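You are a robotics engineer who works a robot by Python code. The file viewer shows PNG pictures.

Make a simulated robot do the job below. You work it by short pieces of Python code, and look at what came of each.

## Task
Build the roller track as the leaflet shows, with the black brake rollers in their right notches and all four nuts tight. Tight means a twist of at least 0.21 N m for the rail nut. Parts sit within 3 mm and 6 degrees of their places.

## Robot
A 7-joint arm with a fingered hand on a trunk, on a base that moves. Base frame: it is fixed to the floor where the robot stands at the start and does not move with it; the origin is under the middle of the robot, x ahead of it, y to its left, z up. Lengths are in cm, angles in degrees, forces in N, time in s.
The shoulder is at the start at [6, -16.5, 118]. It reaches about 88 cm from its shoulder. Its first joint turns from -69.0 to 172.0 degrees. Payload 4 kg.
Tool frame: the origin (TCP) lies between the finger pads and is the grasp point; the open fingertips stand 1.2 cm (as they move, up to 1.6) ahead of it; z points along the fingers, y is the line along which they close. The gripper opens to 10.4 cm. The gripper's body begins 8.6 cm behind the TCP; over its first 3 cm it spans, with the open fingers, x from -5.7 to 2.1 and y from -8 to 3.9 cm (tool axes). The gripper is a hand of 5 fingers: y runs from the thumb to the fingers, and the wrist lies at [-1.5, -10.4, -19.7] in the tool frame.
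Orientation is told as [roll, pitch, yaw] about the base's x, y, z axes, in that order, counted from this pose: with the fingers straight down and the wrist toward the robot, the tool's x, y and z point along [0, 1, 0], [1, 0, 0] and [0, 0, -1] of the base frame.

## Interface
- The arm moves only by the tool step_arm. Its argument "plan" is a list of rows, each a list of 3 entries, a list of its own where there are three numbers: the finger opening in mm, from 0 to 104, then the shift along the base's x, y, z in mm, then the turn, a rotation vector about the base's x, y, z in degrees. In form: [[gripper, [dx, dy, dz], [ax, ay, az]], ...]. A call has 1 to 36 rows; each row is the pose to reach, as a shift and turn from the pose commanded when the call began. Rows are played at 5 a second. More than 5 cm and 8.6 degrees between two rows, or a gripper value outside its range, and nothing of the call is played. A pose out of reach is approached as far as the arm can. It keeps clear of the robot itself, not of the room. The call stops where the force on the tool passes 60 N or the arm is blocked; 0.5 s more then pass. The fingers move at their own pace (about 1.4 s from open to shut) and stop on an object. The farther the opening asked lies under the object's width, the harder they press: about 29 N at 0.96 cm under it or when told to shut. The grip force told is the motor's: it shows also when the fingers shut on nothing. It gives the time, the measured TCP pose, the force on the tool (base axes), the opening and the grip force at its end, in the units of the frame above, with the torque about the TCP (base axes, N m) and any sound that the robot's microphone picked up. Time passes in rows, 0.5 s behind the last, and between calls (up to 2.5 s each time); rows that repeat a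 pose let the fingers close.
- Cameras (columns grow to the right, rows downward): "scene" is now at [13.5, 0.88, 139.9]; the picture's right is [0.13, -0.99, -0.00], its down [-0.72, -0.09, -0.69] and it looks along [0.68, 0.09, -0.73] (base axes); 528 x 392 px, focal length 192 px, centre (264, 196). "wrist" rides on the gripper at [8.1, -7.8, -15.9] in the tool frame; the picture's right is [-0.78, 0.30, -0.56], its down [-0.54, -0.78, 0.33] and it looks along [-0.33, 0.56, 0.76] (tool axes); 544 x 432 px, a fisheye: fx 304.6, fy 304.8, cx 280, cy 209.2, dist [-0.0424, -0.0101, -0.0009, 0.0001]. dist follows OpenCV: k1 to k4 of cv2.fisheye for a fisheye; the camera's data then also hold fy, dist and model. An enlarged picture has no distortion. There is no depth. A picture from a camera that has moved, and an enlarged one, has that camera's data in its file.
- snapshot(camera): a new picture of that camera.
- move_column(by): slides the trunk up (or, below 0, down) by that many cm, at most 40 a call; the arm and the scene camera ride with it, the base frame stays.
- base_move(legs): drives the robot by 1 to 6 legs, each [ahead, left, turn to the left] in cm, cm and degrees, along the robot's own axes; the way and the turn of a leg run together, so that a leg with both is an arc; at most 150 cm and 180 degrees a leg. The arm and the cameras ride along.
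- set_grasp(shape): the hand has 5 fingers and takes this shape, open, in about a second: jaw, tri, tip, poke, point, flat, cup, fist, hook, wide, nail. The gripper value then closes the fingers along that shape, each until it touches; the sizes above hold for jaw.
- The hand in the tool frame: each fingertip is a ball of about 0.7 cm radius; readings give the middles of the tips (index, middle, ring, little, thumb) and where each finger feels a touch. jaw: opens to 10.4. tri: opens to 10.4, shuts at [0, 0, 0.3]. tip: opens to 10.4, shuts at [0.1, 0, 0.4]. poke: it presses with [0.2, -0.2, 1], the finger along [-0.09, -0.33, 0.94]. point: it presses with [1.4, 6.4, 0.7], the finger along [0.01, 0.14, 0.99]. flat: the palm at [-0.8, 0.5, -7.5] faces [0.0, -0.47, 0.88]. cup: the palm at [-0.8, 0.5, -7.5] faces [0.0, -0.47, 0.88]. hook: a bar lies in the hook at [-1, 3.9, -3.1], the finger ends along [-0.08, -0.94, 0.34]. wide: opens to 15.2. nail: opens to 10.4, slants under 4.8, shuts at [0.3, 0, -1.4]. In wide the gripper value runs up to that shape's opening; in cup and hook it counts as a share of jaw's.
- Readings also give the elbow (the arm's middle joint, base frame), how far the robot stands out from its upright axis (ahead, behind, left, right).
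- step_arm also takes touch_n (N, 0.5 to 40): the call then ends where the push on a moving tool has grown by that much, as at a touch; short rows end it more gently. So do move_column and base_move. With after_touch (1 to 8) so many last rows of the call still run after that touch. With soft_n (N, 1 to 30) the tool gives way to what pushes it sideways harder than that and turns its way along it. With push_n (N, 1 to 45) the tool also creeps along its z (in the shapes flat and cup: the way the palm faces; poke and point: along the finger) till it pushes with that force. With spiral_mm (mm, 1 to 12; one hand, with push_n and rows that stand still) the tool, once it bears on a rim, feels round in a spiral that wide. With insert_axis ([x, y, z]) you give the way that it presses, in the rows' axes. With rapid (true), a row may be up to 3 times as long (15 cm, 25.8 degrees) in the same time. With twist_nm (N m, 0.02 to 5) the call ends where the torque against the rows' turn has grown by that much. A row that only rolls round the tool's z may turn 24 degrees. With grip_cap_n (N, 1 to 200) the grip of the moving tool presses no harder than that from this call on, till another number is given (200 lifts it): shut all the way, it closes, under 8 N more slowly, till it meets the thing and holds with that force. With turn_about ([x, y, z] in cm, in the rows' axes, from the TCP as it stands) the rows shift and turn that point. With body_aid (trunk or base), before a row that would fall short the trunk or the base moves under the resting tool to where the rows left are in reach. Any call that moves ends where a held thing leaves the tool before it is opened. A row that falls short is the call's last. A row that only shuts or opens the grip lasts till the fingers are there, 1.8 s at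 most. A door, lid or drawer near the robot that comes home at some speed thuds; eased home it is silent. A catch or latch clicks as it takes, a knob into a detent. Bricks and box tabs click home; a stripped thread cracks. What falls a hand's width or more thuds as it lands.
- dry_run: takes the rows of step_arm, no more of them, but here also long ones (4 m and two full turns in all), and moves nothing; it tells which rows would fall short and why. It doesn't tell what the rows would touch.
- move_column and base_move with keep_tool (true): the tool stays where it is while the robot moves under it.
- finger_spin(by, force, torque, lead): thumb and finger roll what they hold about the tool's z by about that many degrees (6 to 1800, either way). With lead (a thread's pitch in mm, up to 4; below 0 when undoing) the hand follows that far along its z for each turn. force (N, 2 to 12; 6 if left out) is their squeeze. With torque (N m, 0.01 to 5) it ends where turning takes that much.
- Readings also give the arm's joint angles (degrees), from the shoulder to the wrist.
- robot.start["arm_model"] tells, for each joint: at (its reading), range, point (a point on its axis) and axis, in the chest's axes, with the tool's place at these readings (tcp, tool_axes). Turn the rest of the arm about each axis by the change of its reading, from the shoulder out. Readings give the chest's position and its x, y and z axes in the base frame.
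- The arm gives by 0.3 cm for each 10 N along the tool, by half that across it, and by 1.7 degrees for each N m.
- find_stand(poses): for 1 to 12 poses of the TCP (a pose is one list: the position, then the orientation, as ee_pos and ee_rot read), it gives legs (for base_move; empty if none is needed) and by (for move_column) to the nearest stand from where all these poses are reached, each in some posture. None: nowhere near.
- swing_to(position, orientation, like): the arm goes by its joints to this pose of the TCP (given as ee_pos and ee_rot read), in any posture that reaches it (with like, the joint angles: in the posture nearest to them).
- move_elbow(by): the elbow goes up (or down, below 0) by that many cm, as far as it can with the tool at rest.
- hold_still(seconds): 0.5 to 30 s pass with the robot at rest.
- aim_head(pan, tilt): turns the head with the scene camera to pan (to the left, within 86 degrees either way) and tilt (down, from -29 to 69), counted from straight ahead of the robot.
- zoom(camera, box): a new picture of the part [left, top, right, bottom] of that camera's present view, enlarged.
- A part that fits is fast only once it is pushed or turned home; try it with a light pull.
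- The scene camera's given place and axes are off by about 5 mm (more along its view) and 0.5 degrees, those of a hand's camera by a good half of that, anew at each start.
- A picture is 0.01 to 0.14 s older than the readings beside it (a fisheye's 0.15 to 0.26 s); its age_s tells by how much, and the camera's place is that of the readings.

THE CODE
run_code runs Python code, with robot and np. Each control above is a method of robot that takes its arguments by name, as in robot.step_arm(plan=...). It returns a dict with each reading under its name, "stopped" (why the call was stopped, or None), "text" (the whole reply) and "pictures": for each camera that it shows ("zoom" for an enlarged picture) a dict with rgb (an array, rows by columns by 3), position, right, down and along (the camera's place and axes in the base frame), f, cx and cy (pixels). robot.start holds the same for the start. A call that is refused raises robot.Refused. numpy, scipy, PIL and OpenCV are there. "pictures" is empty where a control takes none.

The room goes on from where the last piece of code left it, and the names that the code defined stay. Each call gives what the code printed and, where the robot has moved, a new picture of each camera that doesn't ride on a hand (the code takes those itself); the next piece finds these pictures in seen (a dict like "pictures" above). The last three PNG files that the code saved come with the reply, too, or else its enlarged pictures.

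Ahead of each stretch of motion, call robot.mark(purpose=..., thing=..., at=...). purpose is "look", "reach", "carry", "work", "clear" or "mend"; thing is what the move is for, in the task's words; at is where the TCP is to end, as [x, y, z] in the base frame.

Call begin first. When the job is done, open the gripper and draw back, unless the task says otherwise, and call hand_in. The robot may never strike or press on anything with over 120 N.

Request:
begin()

```text
The code runs in /workdir/runs/start0.
clock: 0.0
ee_pos: [39.83, 6.07, 120.69]
ee_rot: [0.2, 0.1, 0.0]
wrist_force: [-0.2, 0.4, -0.6]
moment: [0.01, 0.0, 0.0]
opening: 10.36
finger_force: 0.1
shape: jaw
fingertips: [[0.57, 5.81, 0.29], [-1.1, 5.94, 0.42], [-2.81, 5.8, 0.04], [-4.25, 5.66, -1.87], [-0.07, -5.92, 0.24]]
joint angles: [111.8, 17.7, -67.2, 115.6, 84.1, -112.3, 93.7]
elbow: [36.27, -25.16, 130.97]
trunk travel left (down, up): [-67.5, 23.5]
robot x, y, heading: [-0.04, -0.35, 0.0]
stands out: [47.5, 24.0, 24.0, 32.0]
chest position: [0.23, -0.15, 117.97]
chest axes: [[1.0, 0.0, -0.0024], [0.0, 1.0, 0.0013], [0.0024, -0.0013, 1.0]]
head pan, tilt: [7.4, 46.6]
at 0 s; pictures: scene
```

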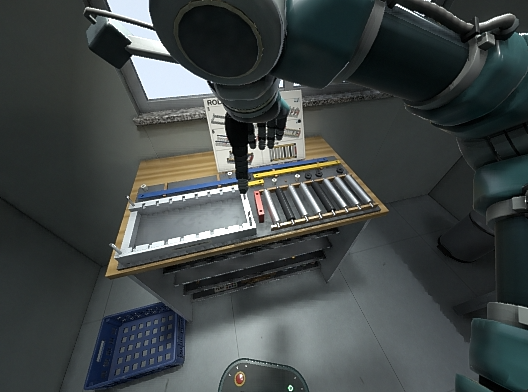

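```python
from PIL import Image
import cv2, json
print({k:(v if k!='pictures' else {c:{kk:vv for kk,vv in p.items() if kk!='rgb'} for c,p in v.items()}) for k,v in robot.start.items()})
def save(p,name,s=1):
    im=Image.fromarray(np.asarray(p['rgb']).astype(np.uint8))
    if s!=1: im=im.resize((int(im.width*s),int(im.height*s)),Image.LANCZOS)
    im.save(name)
def Z(cam,box,name=None):
    r=robot.zoom(camera=cam,box=box); p=r['pictures']['zoom']
    if name: save(p,name)
    return p
z1=Z('scene',[190,80,320,180],'a.png')
z2=Z('scene',[100,160,280,290],'b.png')
w=robot.snapshot(camera='wrist')['pictures']['wrist']; save(w,'c.png',2)
print(z1['rgb'].shape, {k:v for k,v in z1.items() if k!='rgb'})
```

```text
{'stopped': None, 'text': 'clock: 0.0\nee_pos: [39.83, 6.07, 120.69]\nee_rot: [0.2, 0.1, 0.0]\nwrist_force: [-0.2, 0.4, -0.6]\nmoment: [0.01, 0.0, 0.0]\nopening: 10.36\nfinger_force: 0.1\nshape: jaw\nfingertips: [[0.57, 5.81, 0.29], [-1.1, 5.94, 0.42], [-2.81, 5.8, 0.04], [-4.25, 5.66, -1.87], [-0.07, -5.92, 0.24]]\njoint angles: [111.8, 17.7, -67.2, 115.6, 84.1, -112.3, 93.7]\nelbow: [36.27, -25.16, 130.97]\ntrunk travel left (down, up): [-67.5, 23.5]\nrobot x, y, heading: [-0.04, -0.35, 0.0]\nstands out: [47.5, 24.0, 24.0, 32.0]\nchest position: [0.23, -0.15, 117.97]\nchest axes: [[1.0, 0.0, -0.0024], [0.0, 1.0, 0.0013], [0.0024, -0.0013, 1.0]]\nhead pan, tilt: [7.4, 46.6]', 'clock': 0.0, 'ee_pos': [39.83, 6.07, 120.69], 'ee_rot': [0.2, 0.1, 0.0], 'wrist_force': [-0.2, 0.4, -0.6], 'moment': [0.01, 0.0, 0.0], 'opening': 10.36, 'finger_force': 0.1, 'shape': 'jaw', 'fingertips': [[0.57, 5.81, 0.29], [-1.1, 5.94, 0.42], [-2.81, 5.8, 0.04], [-4.25, 5.66, -1.87], [-0.07, -5.92, 0.24]], 'joint angles': [111.8, 17.7, -67.2, 115.6, 84.1, -112.3, 93.7], 'elbow': [36.27, -25.16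, 130.97], 'trunk travel left (down, up)': [-67.5, 23.5], 'robot x, y, heading': [-0.04, -0.35, 0.0], 'stands out': [47.5, 24.0, 24.0, 32.0], 'chest position': [0.23, -0.15, 117.97], 'chest axes': [[1.0, 0.0, -0.0024], [0.0, 1.0, 0.0013], [0.0024, -0.0013, 1.0]], 'head pan, tilt': [7.4, 46.6], 'pictures': {'scene': {'position': array([ 13.5 ,   0.88, 139.9 ]), 'right': array([ 0.1285, -0.9917, -0.0016]), 'down': array([-0.7225, -0.0925, -0.6852]), 'along': array([ 0.6793,  0.0892, -0.7284]), 'f': 191.9, 'cx': 264.0, 'cy': 196.0, 'age_s': 0.107}, 'wrist': {'position': array([ 32.14,  14.17, 136.79]), 'right': array([ 0.2979, -0.7762,  0.5557]), 'down': array([-0.7771, -0.5352, -0.331 ]), 'along': array([ 0.5543, -0.3332, -0.7627]), 'f': 304.6, 'cx': 280.0, 'cy': 209.2, 'fy': 304.8, 'dist': array([-0.0424, -0.0101, -0.0009,  0.0001]), 'model': 'fisheye', 'age_s': 0.198}}, 'arm_model': {'at': [111.8, 17.7, -67.16, 115.57, 84.06, -112.29, 93.74], 'range': [[-66.0, 170.0], [-23.0, 147.0], [-147.0, 147.0], [2.0, 144.0], [-164.0, 164.0], [-115.0, 115.0], [-172.0, 172.0]], 'point': [[5.72, -9.35, 0.02], [5.72, -16.35, 0.03], [14.73, -19.44, 3.66], [35.99, -24.91, 13.07], [34.84, -15.24, 16.82], [28.8, 4.85, 22.57], [32.12, 4.85, 18.19]], 'axis': [[0.0, -1.0, 0.0013], [0.3736, -0.0012, -0.9276], [0.8836, -0.3036, 0.3564], [-0.4538, -0.3687, 0.8112], [-0.2777, 0.9236, 0.2644], [0.7952, 0.0666, 0.6027], [0.6041, -0.0008, -0.7969]], 'slides': [False, False, False, False, False, False, False], 'tcp': [39.3, 6.33, 2.88], 'tool_axes': [[-0.0006, 1.0, -0.0015], [1.0, 0.0006, 0.0028], [0.0028, -0.0015, -1.0]]}}
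(392, 528, 3) {'position': array([ 13.5 ,   0.88, 139.9 ]), 'right': array([ 0.1285, -0.9917, -0.0016]), 'down': array([-0.7225, -0.0925, -0.6852]), 'along': array([ 0.6793,  0.0892, -0.7284]), 'f': 752.1, 'cx': 299.3, 'cy': 454.7, 'age_s': 0.107}
at 0 s; pictures: a.png, b.png, c.png
```

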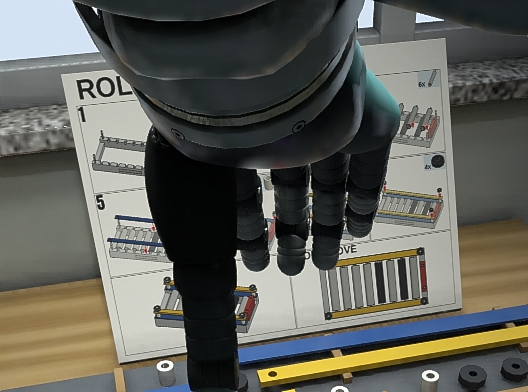

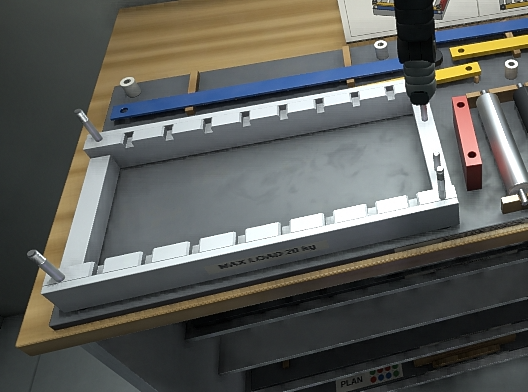

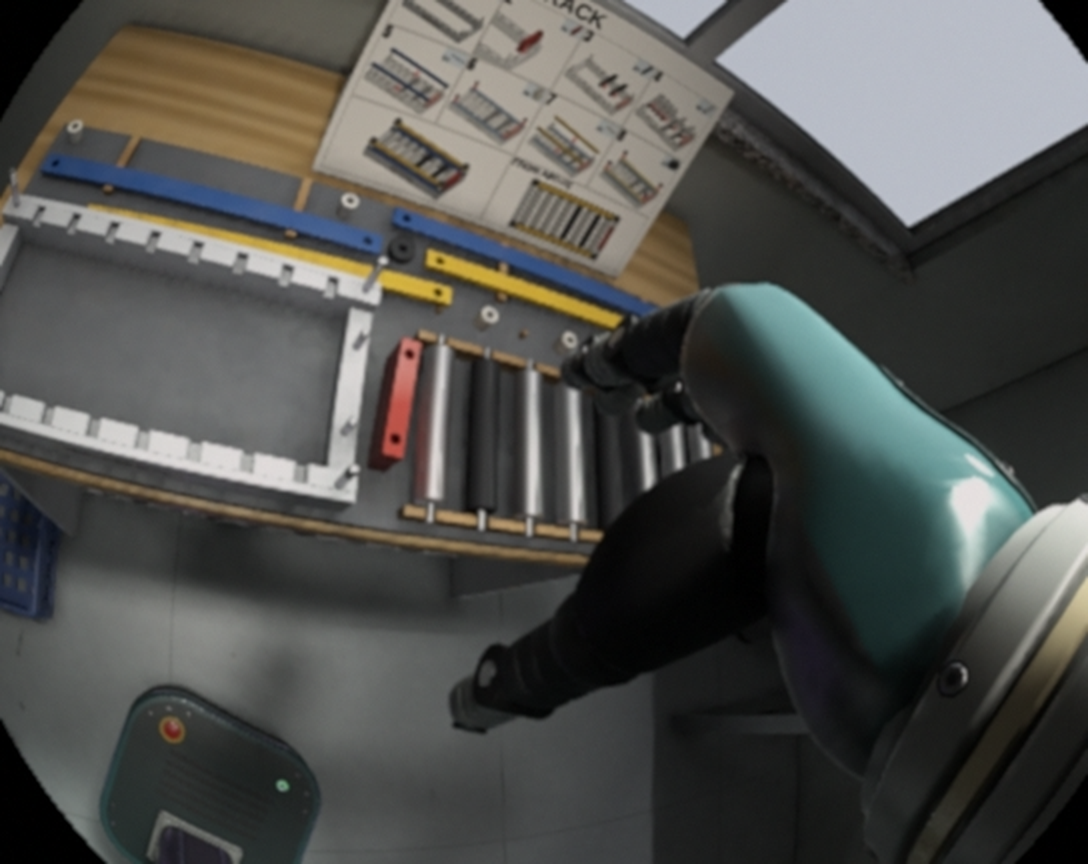

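```python
z=Z('wrist',[150,0,380,145]); save(z,'a.png',2)
print(z['rgb'].shape, {k:v for k,v in z.items() if k!='rgb'})
z=Z('wrist',[175,0,285,70]); save(z,'b.png',2)
z=Z('wrist',[260,10,370,100]); save(z,'c.png',2)
```

```text
(544, 544, 3) {'position': array([ 32.14,  14.17, 136.79]), 'right': array([ 0.2979, -0.7762,  0.5557]), 'down': array([-0.7771, -0.5352, -0.331 ]), 'along': array([ 0.5543, -0.3332, -0.7627]), 'f': 535.0, 'cx': 313.4, 'cy': 581.3, 'age_s': 0.198}
at 0 s; pictures: a.png, b.png, c.png
```

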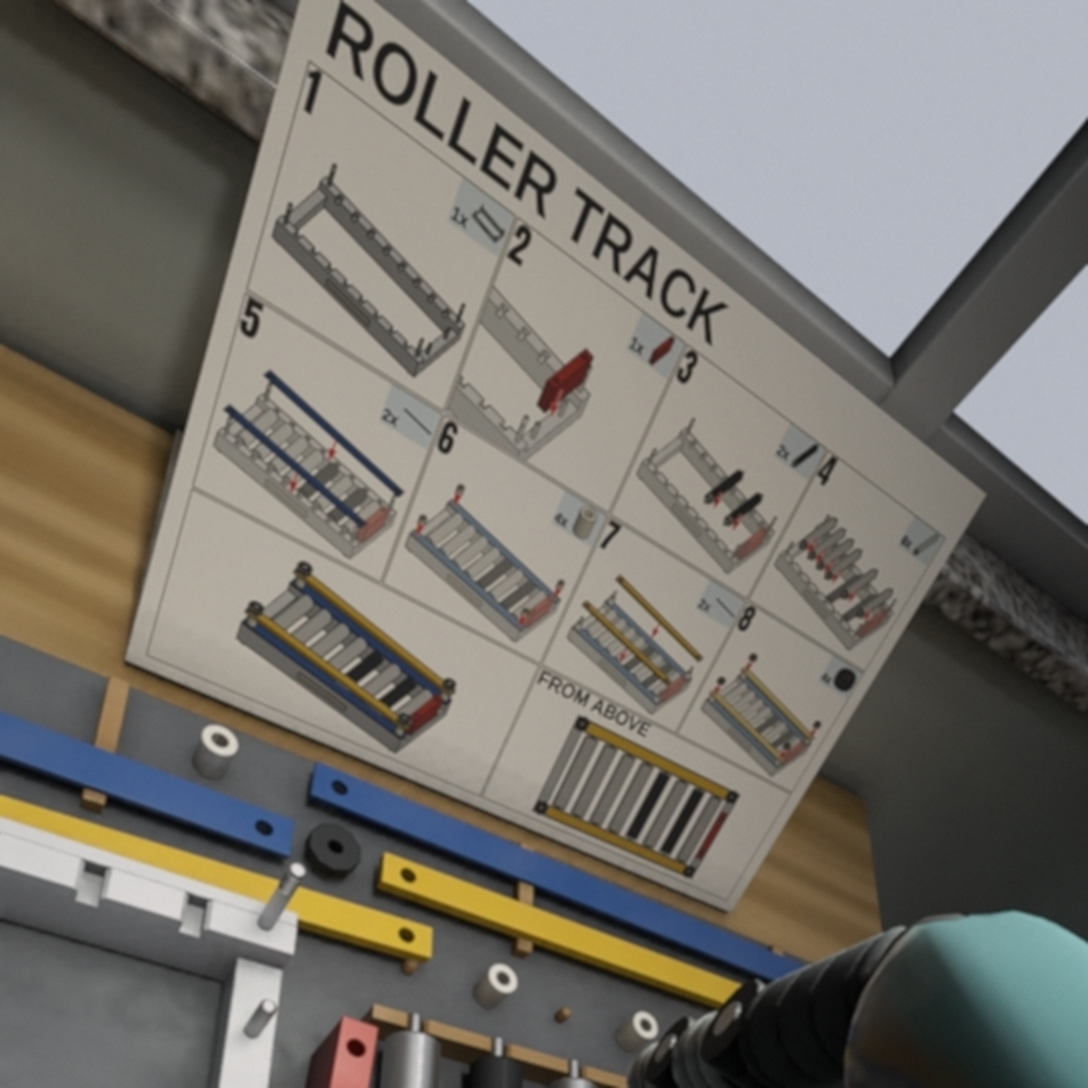

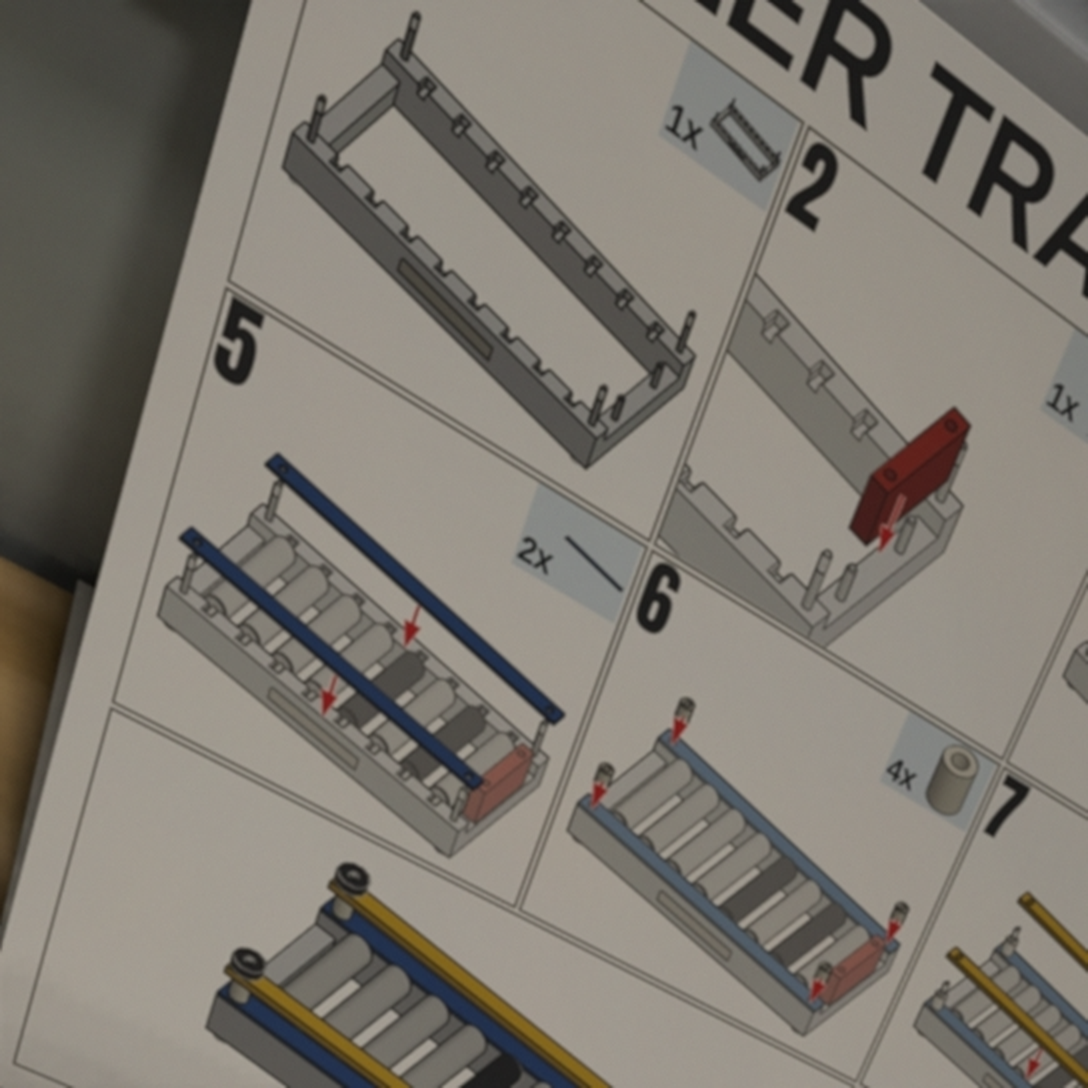

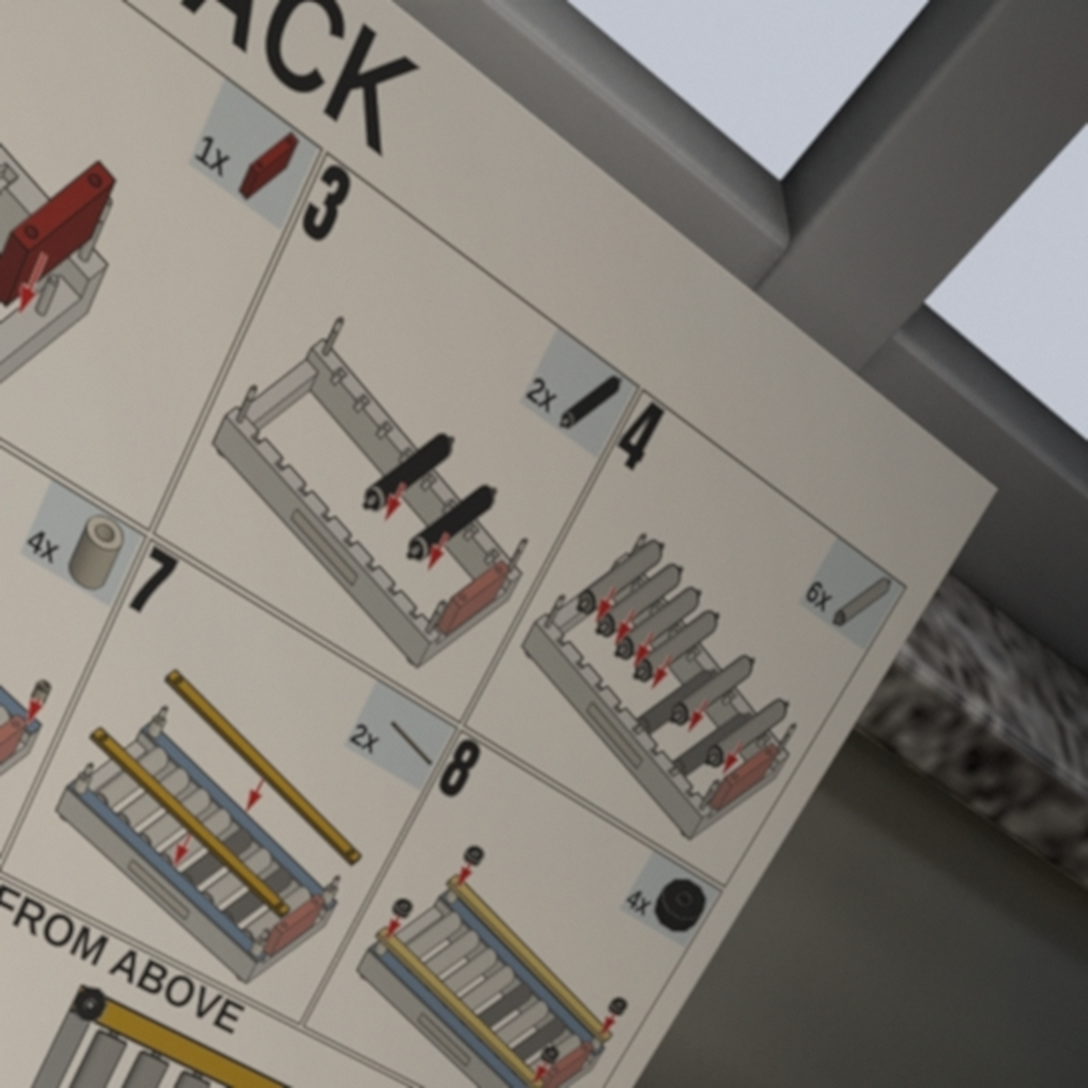

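```python
z=Z('wrist',[245,75,320,140]); save(z,'a.png',2)
z=Z('scene',[240,145,400,245]); save(z,'b.png',2)
z=Z('scene',[262,135,305,168]); save(z,'c.png',2)
```

```text
at 0 s; pictures: a.png, b.png, c.png
```

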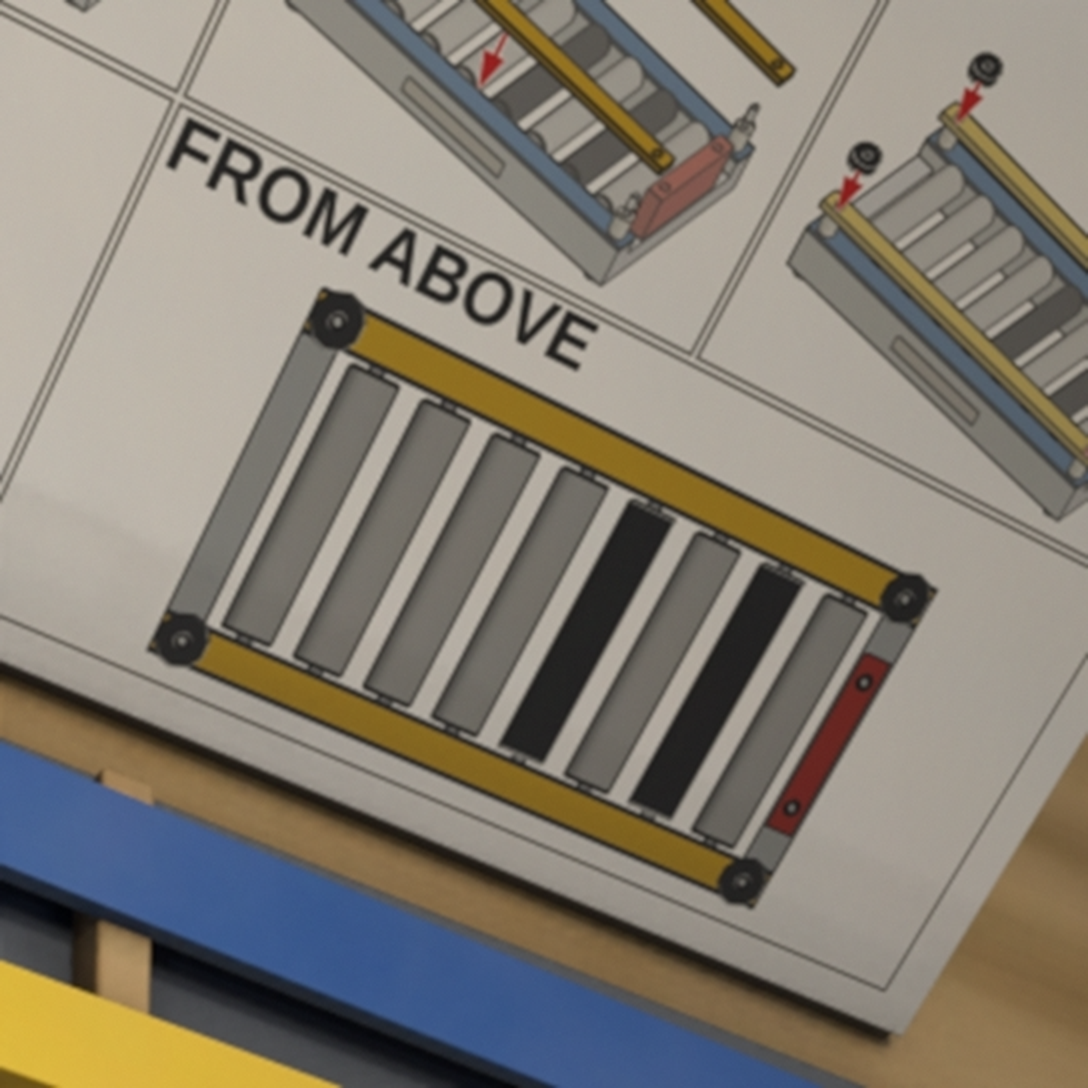

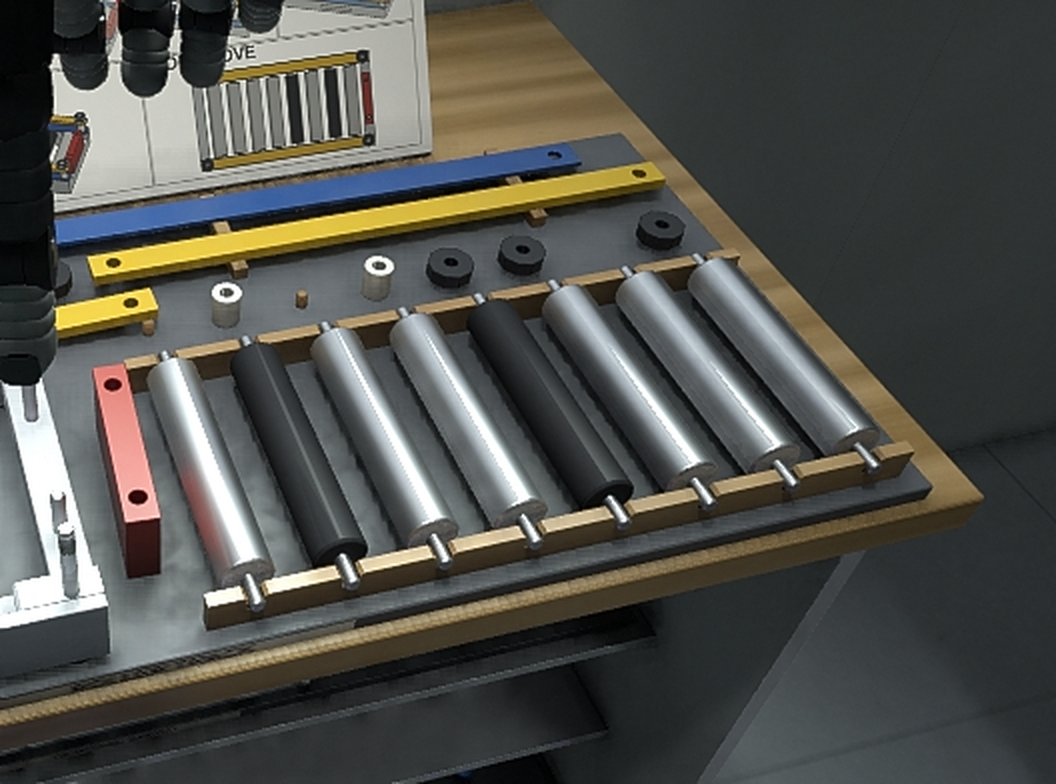

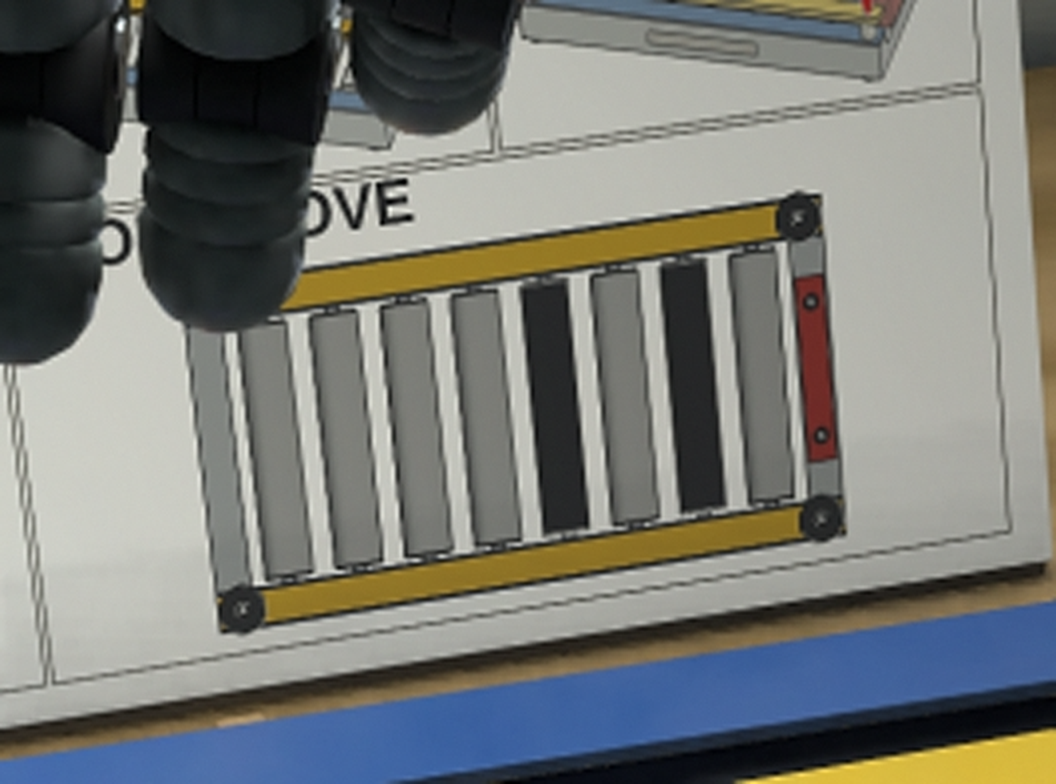

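```python
import pickle, os
PICS={}
def ZZ(cam,box,key,s=2,fn=None):
    p=robot.zoom(camera=cam,box=box)['pictures']['zoom']; PICS[key]=p
    p['cam']=cam
    save(p,fn or (key+'.png'),s)
    return p
ZZ('scene',[215,175,295,250],'s0a')
ZZ('scene',[100,185,188,275],'s0b')
ZZ('wrist',[140,110,240,260],'w0a')
for k in PICS: print(k,PICS[k]['rgb'].shape,PICS[k]['f'],PICS[k]['cx'],PICS[k]['cy'])
```

```text
s0a (392, 528, 3) 1002.8 311.0 109.8
s0b (392, 528, 3) 835.7 786.7 47.9
w0a (544, 544, 3) 979.6 593.9 363.9
at 0 s; pictures: s0a.png, s0b.png, w0a.png
```

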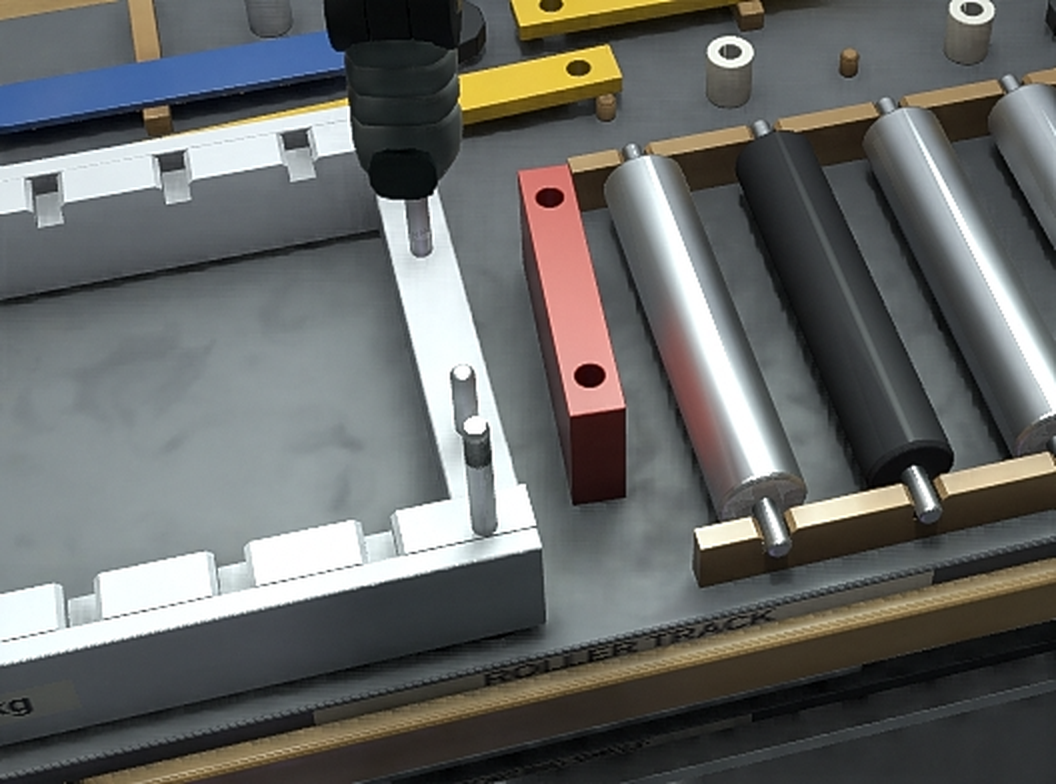

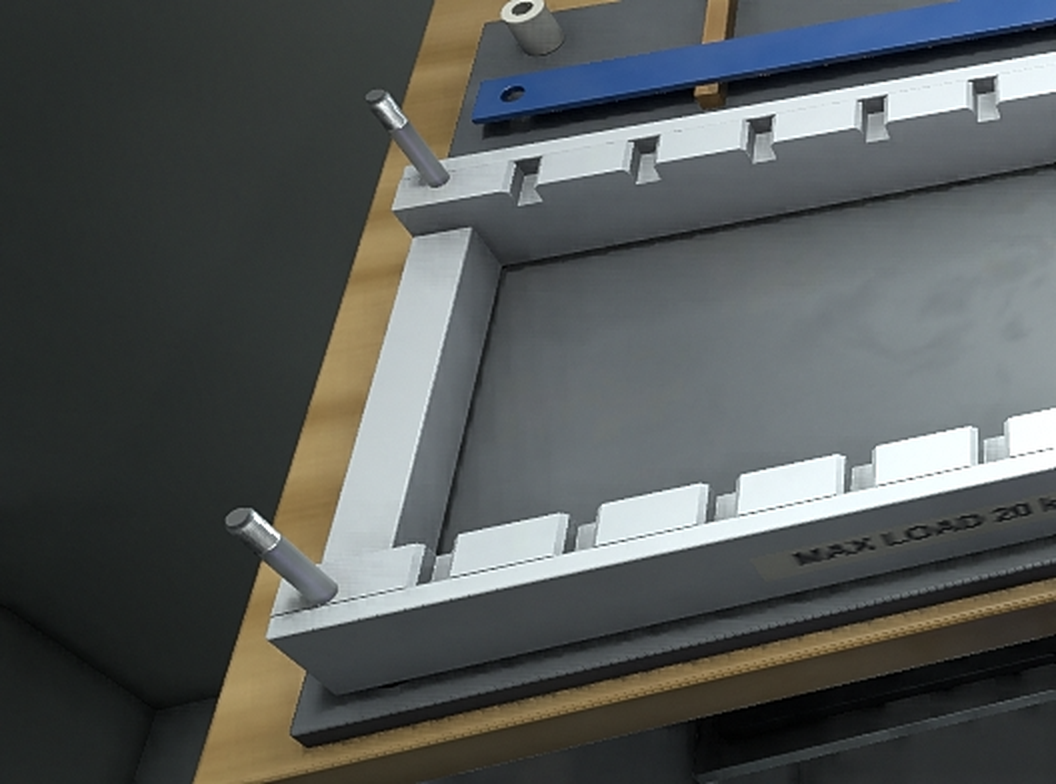

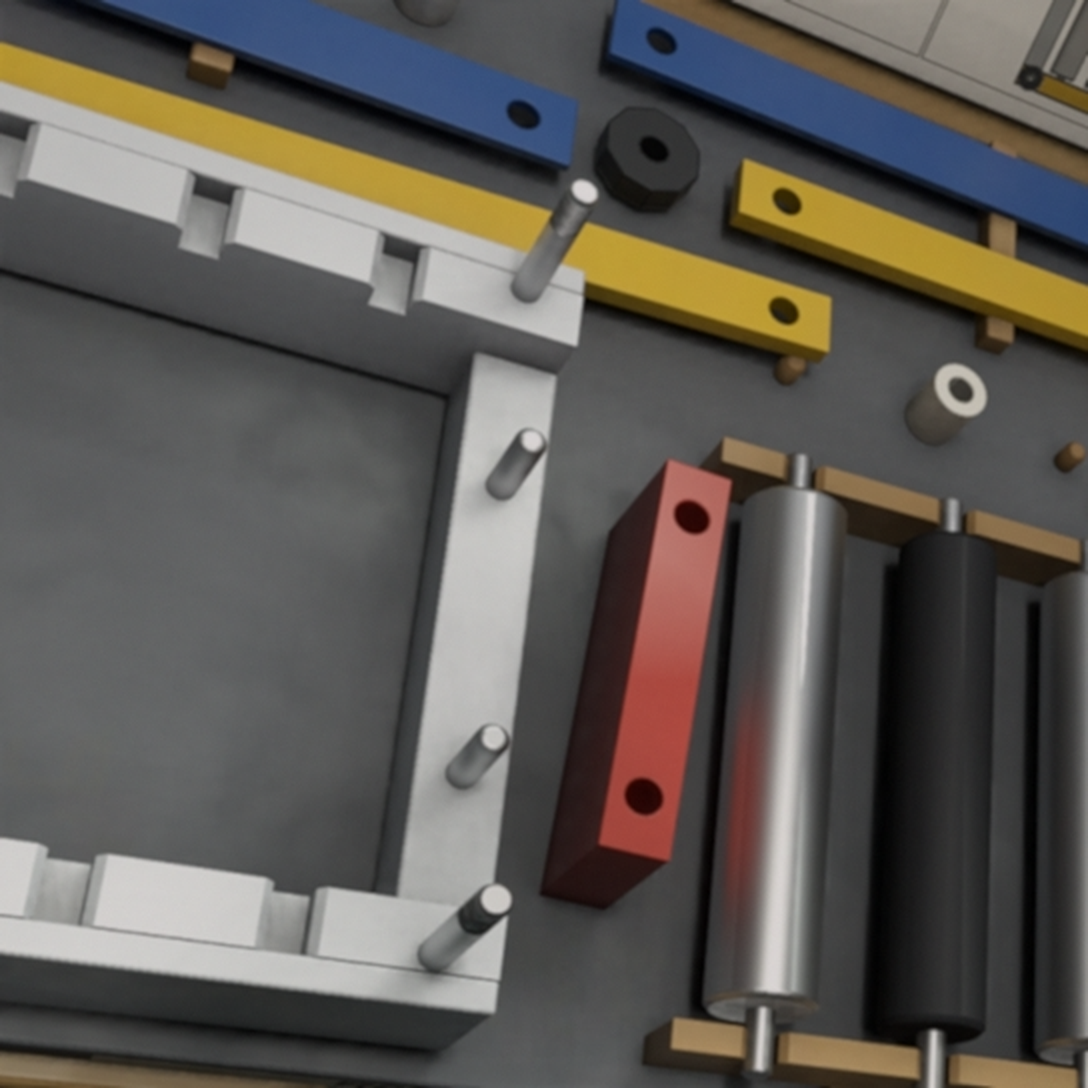

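```python
def ray(p,u,v,s=2):
    if isinstance(p,str): p=PICS[p]
    x=((u+0.5)/s-0.5-p['cx'])/p['f']; y=((v+0.5)/s-0.5-p['cy'])/p.get('fy',p['f'])
    d=np.array(p['along'])+x*np.array(p['right'])+y*np.array(p['down'])
    return np.array(p['position'],float), d/np.linalg.norm(d)
def tri(*obs):
    A=np.zeros((3,3));b=np.zeros(3);rs=[ray(*o) for o in obs]
    for o,d in rs:
        M=np.eye(3)-np.outer(d,d);A+=M;b+=M@o
    X=np.linalg.solve(A,b)
    return X,[float(np.linalg.norm(np.cross(X-o,d))) for o,d in rs]
def onz(p,u,v,z,s=2):
    o,d=ray(p,u,v,s); return o+d*(z-o[2])/d[2]
np.set_printoptions(precision=2,suppress=True,linewidth=150)
pts={'redhole_far':((549,197),(691,517)),'redhole_near':((590,375),(643,796)),'pin_near_top':((462,372),(492,738)),'stud_nr_top':((476,426),(493,899)),
'red_top_nl':((570,415),(600,847)),'red_top_nr':((626,407),(669,861)),'red_bot_nl':((574,504),(542,893)),'red_bot_nr':((626,496),(606,908)),'red_top_fl':((518,171),(668,460)),'red_top_fr':((568,165),(732,479)),
'yel1_holeR':((578,68),(784,310)),'sp':((730,51),(961,390)),'yel2_holeL':((551,5),(787,201)),'frame_nr_top':((542,546),(495,1012)),'frame_nr_bot':((545,623),(436,1050)),'peg':((849,52),(1076,449))}
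for k,(a,b) in pts.items():
    X,e=tri(('s0a',*a),('w0a',*b)); print(k,X,np.round(e,2))
ZZ('wrist',[0,50,110,230],'w0b')
ZZ('wrist',[60,70,180,250],'w0c')
ZZ('wrist',[190,120,340,290],'w0d')
```

```text
redhole_far [64.07  9.95 86.97] [0.4 0.4]
redhole_near [55.44  7.23 87.56] [0.34 0.34]
pin_near_top [54.3  11.36 88.39] [0.28 0.28]
stud_nr_top [48.96  9.71 92.65] [0.26 0.26]
red_top_nl [53.38  7.6  87.94] [0.33 0.33]
red_top_nr [54.08  5.84 87.8 ] [0.35 0.35]
red_bot_nl [53.67  7.61 82.53] [0.33 0.33]
red_bot_nr [54.19  5.86 82.6 ] [0.34 0.34]
red_top_fl [65.4  11.33 86.81] [0.39 0.39]
red_top_fr [66.12  9.52 86.72] [0.45 0.45]
yel1_holeR [75.59 10.57 82.98] [0.48 0.48]
sp [76.28  4.24 84.14] [0.54 0.54]
yel2_holeL [80.01 12.41 82.52] [0.51 0.51]
frame_nr_top [48.32  7.76 87.72] [0.28 0.28]
frame_nr_bot [48.27  7.9  83.2 ] [0.16 0.16]
peg [78.15 -0.71 83.02] [0.56 0.56]
at 0 s; pictures: w0b.png, w0c.png, w0d.png
```

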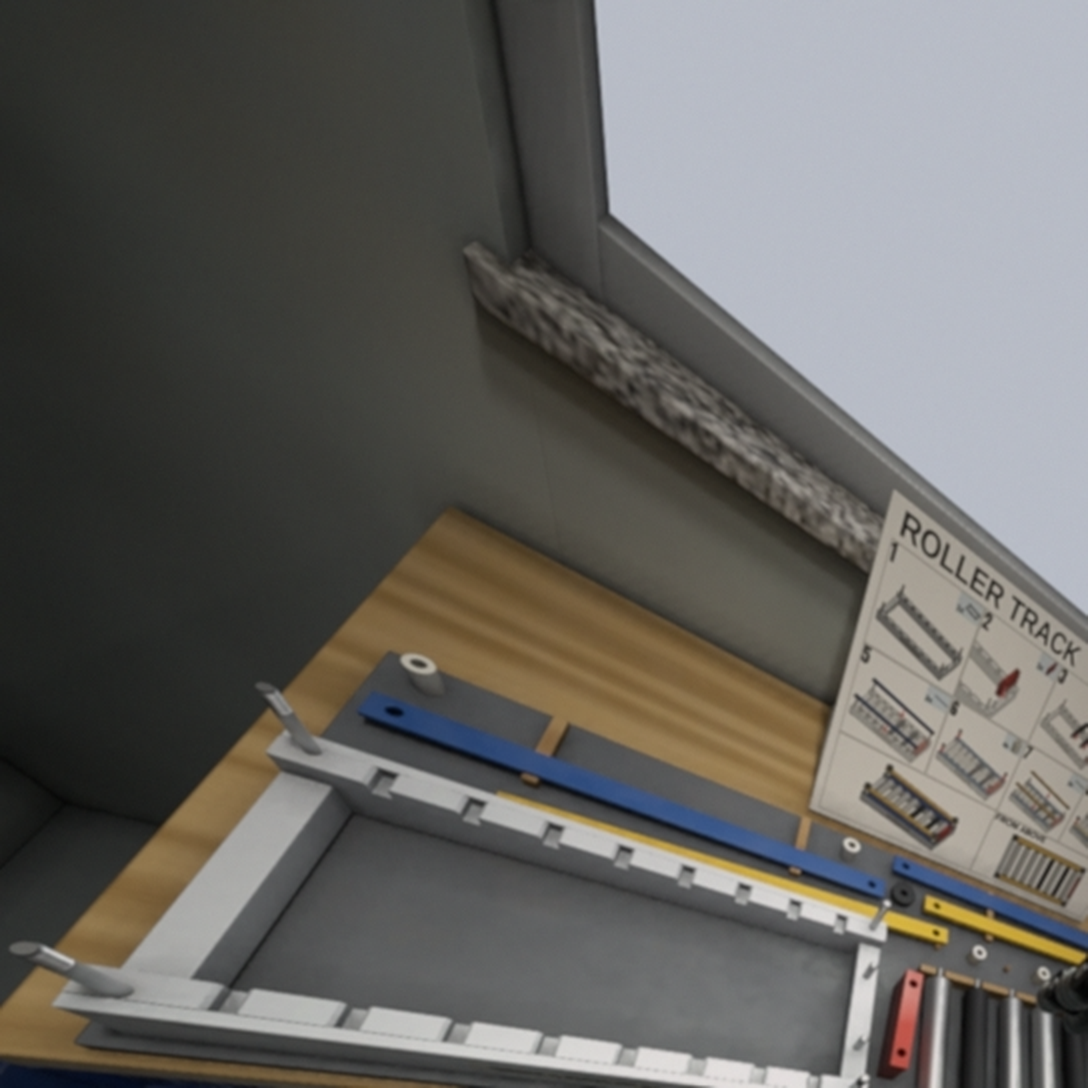

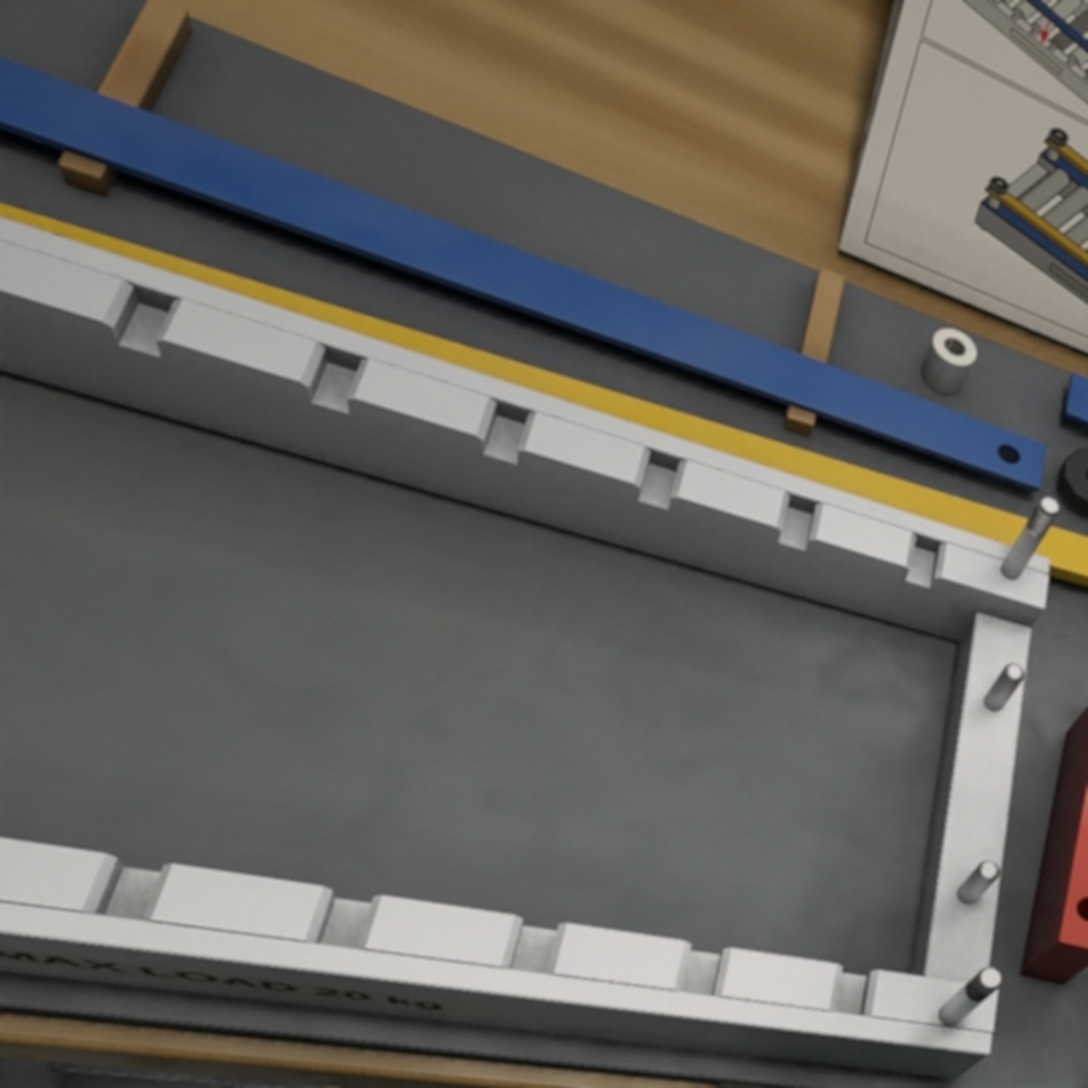

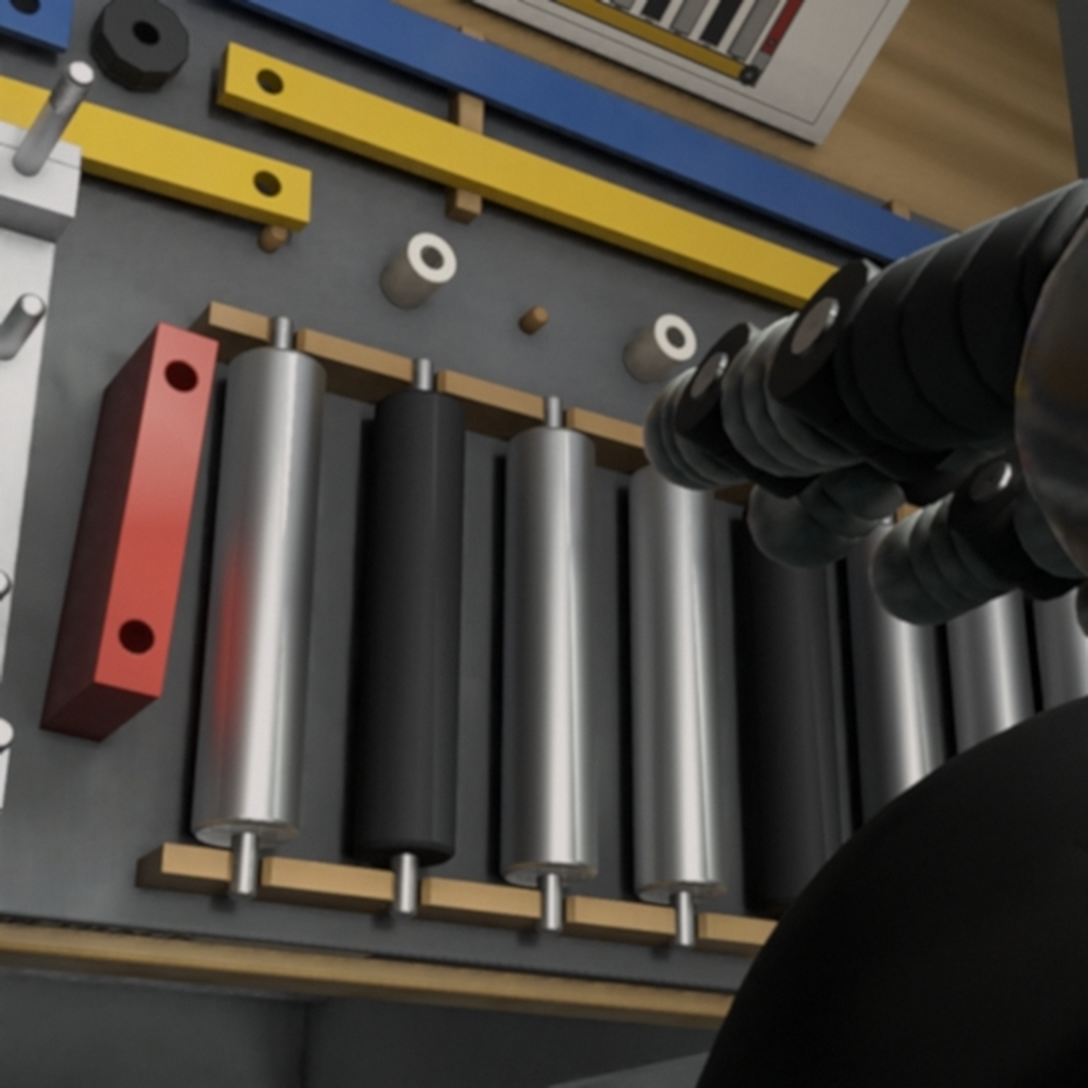

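```python
from scipy.spatial.transform import Rotation as Rot
from scipy.optimize import least_squares
ZZ('scene',[240,145,400,245],'s0c',fn='/tmp/x.png')
TH=np.radians(17.5)
def tab(X): return np.array([X[0]*np.cos(TH)+X[1]*np.sin(TH),-X[0]*np.sin(TH)+X[1]*np.cos(TH),X[2]])
def wor(T): return np.array([T[0]*np.cos(TH)-T[1]*np.sin(TH),T[0]*np.sin(TH)+T[1]*np.cos(TH),T[2]])
for k,(p,u,v,z) in {'studNL':('s0b',239,517,92.3),'studFL':('s0b',376,96,92),'studNR':('s0a',476,426,92.5),'blueL':('s0b',512,94,83),'spFL':('s0b',523,7,84),
 'nut1':('s0c',451,262,83),'nut2':('s0c',522,250,83),'nut3':('s0c',661,224,83),'yelR':('s0c',639,174,83),'yelL':('s0c',113,262,83),'blueR':('s0c',555,155,83),'r8near':('s0c',875,468,84.5),'r8far':('s0c',697,257,84.5),'r1near':('s0c',257,605,84.5),'r1far':('s0c',164,354,84.5),'tabNR':('s0c',982,497,81.5),'tabN':('s0c',0,712,81.5)}.items():
    X=onz(p,u,v,z); print(k,X,tab(X))
AM=robot.start['arm_model']
q0=np.array(AM['at']); RNG=np.array(AM['range']); JP=np.array(AM['point']); JA=np.array(AM['axis']); JA/=np.linalg.norm(JA,axis=1)[:,None]
T0=np.array(AM['tcp']); R0=np.array(AM['tool_axes']).T
def fk(q,full=False):
    R=np.eye(3);t=np.zeros(3);pts=[]
    for i in range(7):
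        pts.append(R@JP[i]+t)
        Ri=Rot.from_rotvec(JA[i]*np.radians(q[i]-q0[i])).as_matrix()
        t=R@(JP[i]-Ri@JP[i])+t; R=R@Ri
    if full: return R@T0+t,R@R0,np.array(pts)
    return R@T0+t,R@R0
RB=np.array([[0,1,0],[1,0,0],[0,0,-1.]]).T
def Rtool(rpy): return Rot.from_euler('xyz',rpy,degrees=True).as_matrix()@RB
print(fk(q0,True))
print(np.linalg.norm(JP[3]-JP[1]),np.linalg.norm(JP[5]-JP[3]))
import inspect
print([m for m in dir(robot) if not m.startswith('_')])
```

```text
studNL [34.39 46.28 92.3 ] [46.71 33.79 92.3 ]
studFL [52.19 53.58 92.  ] [65.89 35.4  92.  ]
studNR [48.86  9.91 92.5 ] [49.58 -5.24 92.5 ]
blueL [60.39 57.23 83.  ] [74.8  36.42 83.  ]
spFL [65.06 58.96 84.  ] [79.77 36.66 84.  ]
nut1 [ 81.92 -10.38  83.  ] [ 75.01 -34.53  83.  ]
nut2 [ 83.83 -15.29  83.  ] [ 75.35 -39.8   83.  ]
nut3 [ 87.97 -25.24  83.  ] [ 76.31 -50.53  83.  ]
yelR [ 93.75 -24.45  83.  ] [ 82.06 -51.51  83.  ]
yelL [78.98 12.64 83.  ] [ 79.13 -11.7   83.  ]
blueR [ 95.37 -18.49  83.  ] [ 85.4  -46.31  83.  ]
r8near [ 65.   -33.56  84.5 ] [ 51.9  -51.56  84.5 ]
r8far [ 82.73 -26.45  84.5 ] [ 70.94 -50.11  84.5 ]
r1near [51.21  0.7  84.5 ] [ 49.06 -14.73  84.5 ]
r1far [69.02  7.84 84.5 ] [ 68.19 -13.27  84.5 ]
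tabNR [ 66.27 -41.11  81.5 ] [ 50.84 -59.13  81.5 ]
tabN [45.04 13.29 81.5 ] [46.95 -0.86 81.5 ]
(array([39.3 ,  6.33,  2.88]), array([[-0.,  1.,  0.],
       [ 1.,  0., -0.],
       [-0.,  0., -1.]]), array([[  5.72,  -9.35,   0.02],
       [  5.72, -16.35,   0.03],
       [ 14.73, -19.44,   3.66],
       [ 35.99, -24.91,  13.07],
       [ 34.84, -15.24,  16.82],
       [ 28.8 ,   4.85,  22.57],
       [ 32.12,   4.85,  18.19]]))
34.05272529475431 32.05625835932821
['Refused', 'start']
at 0 s; pictures: x.png
```

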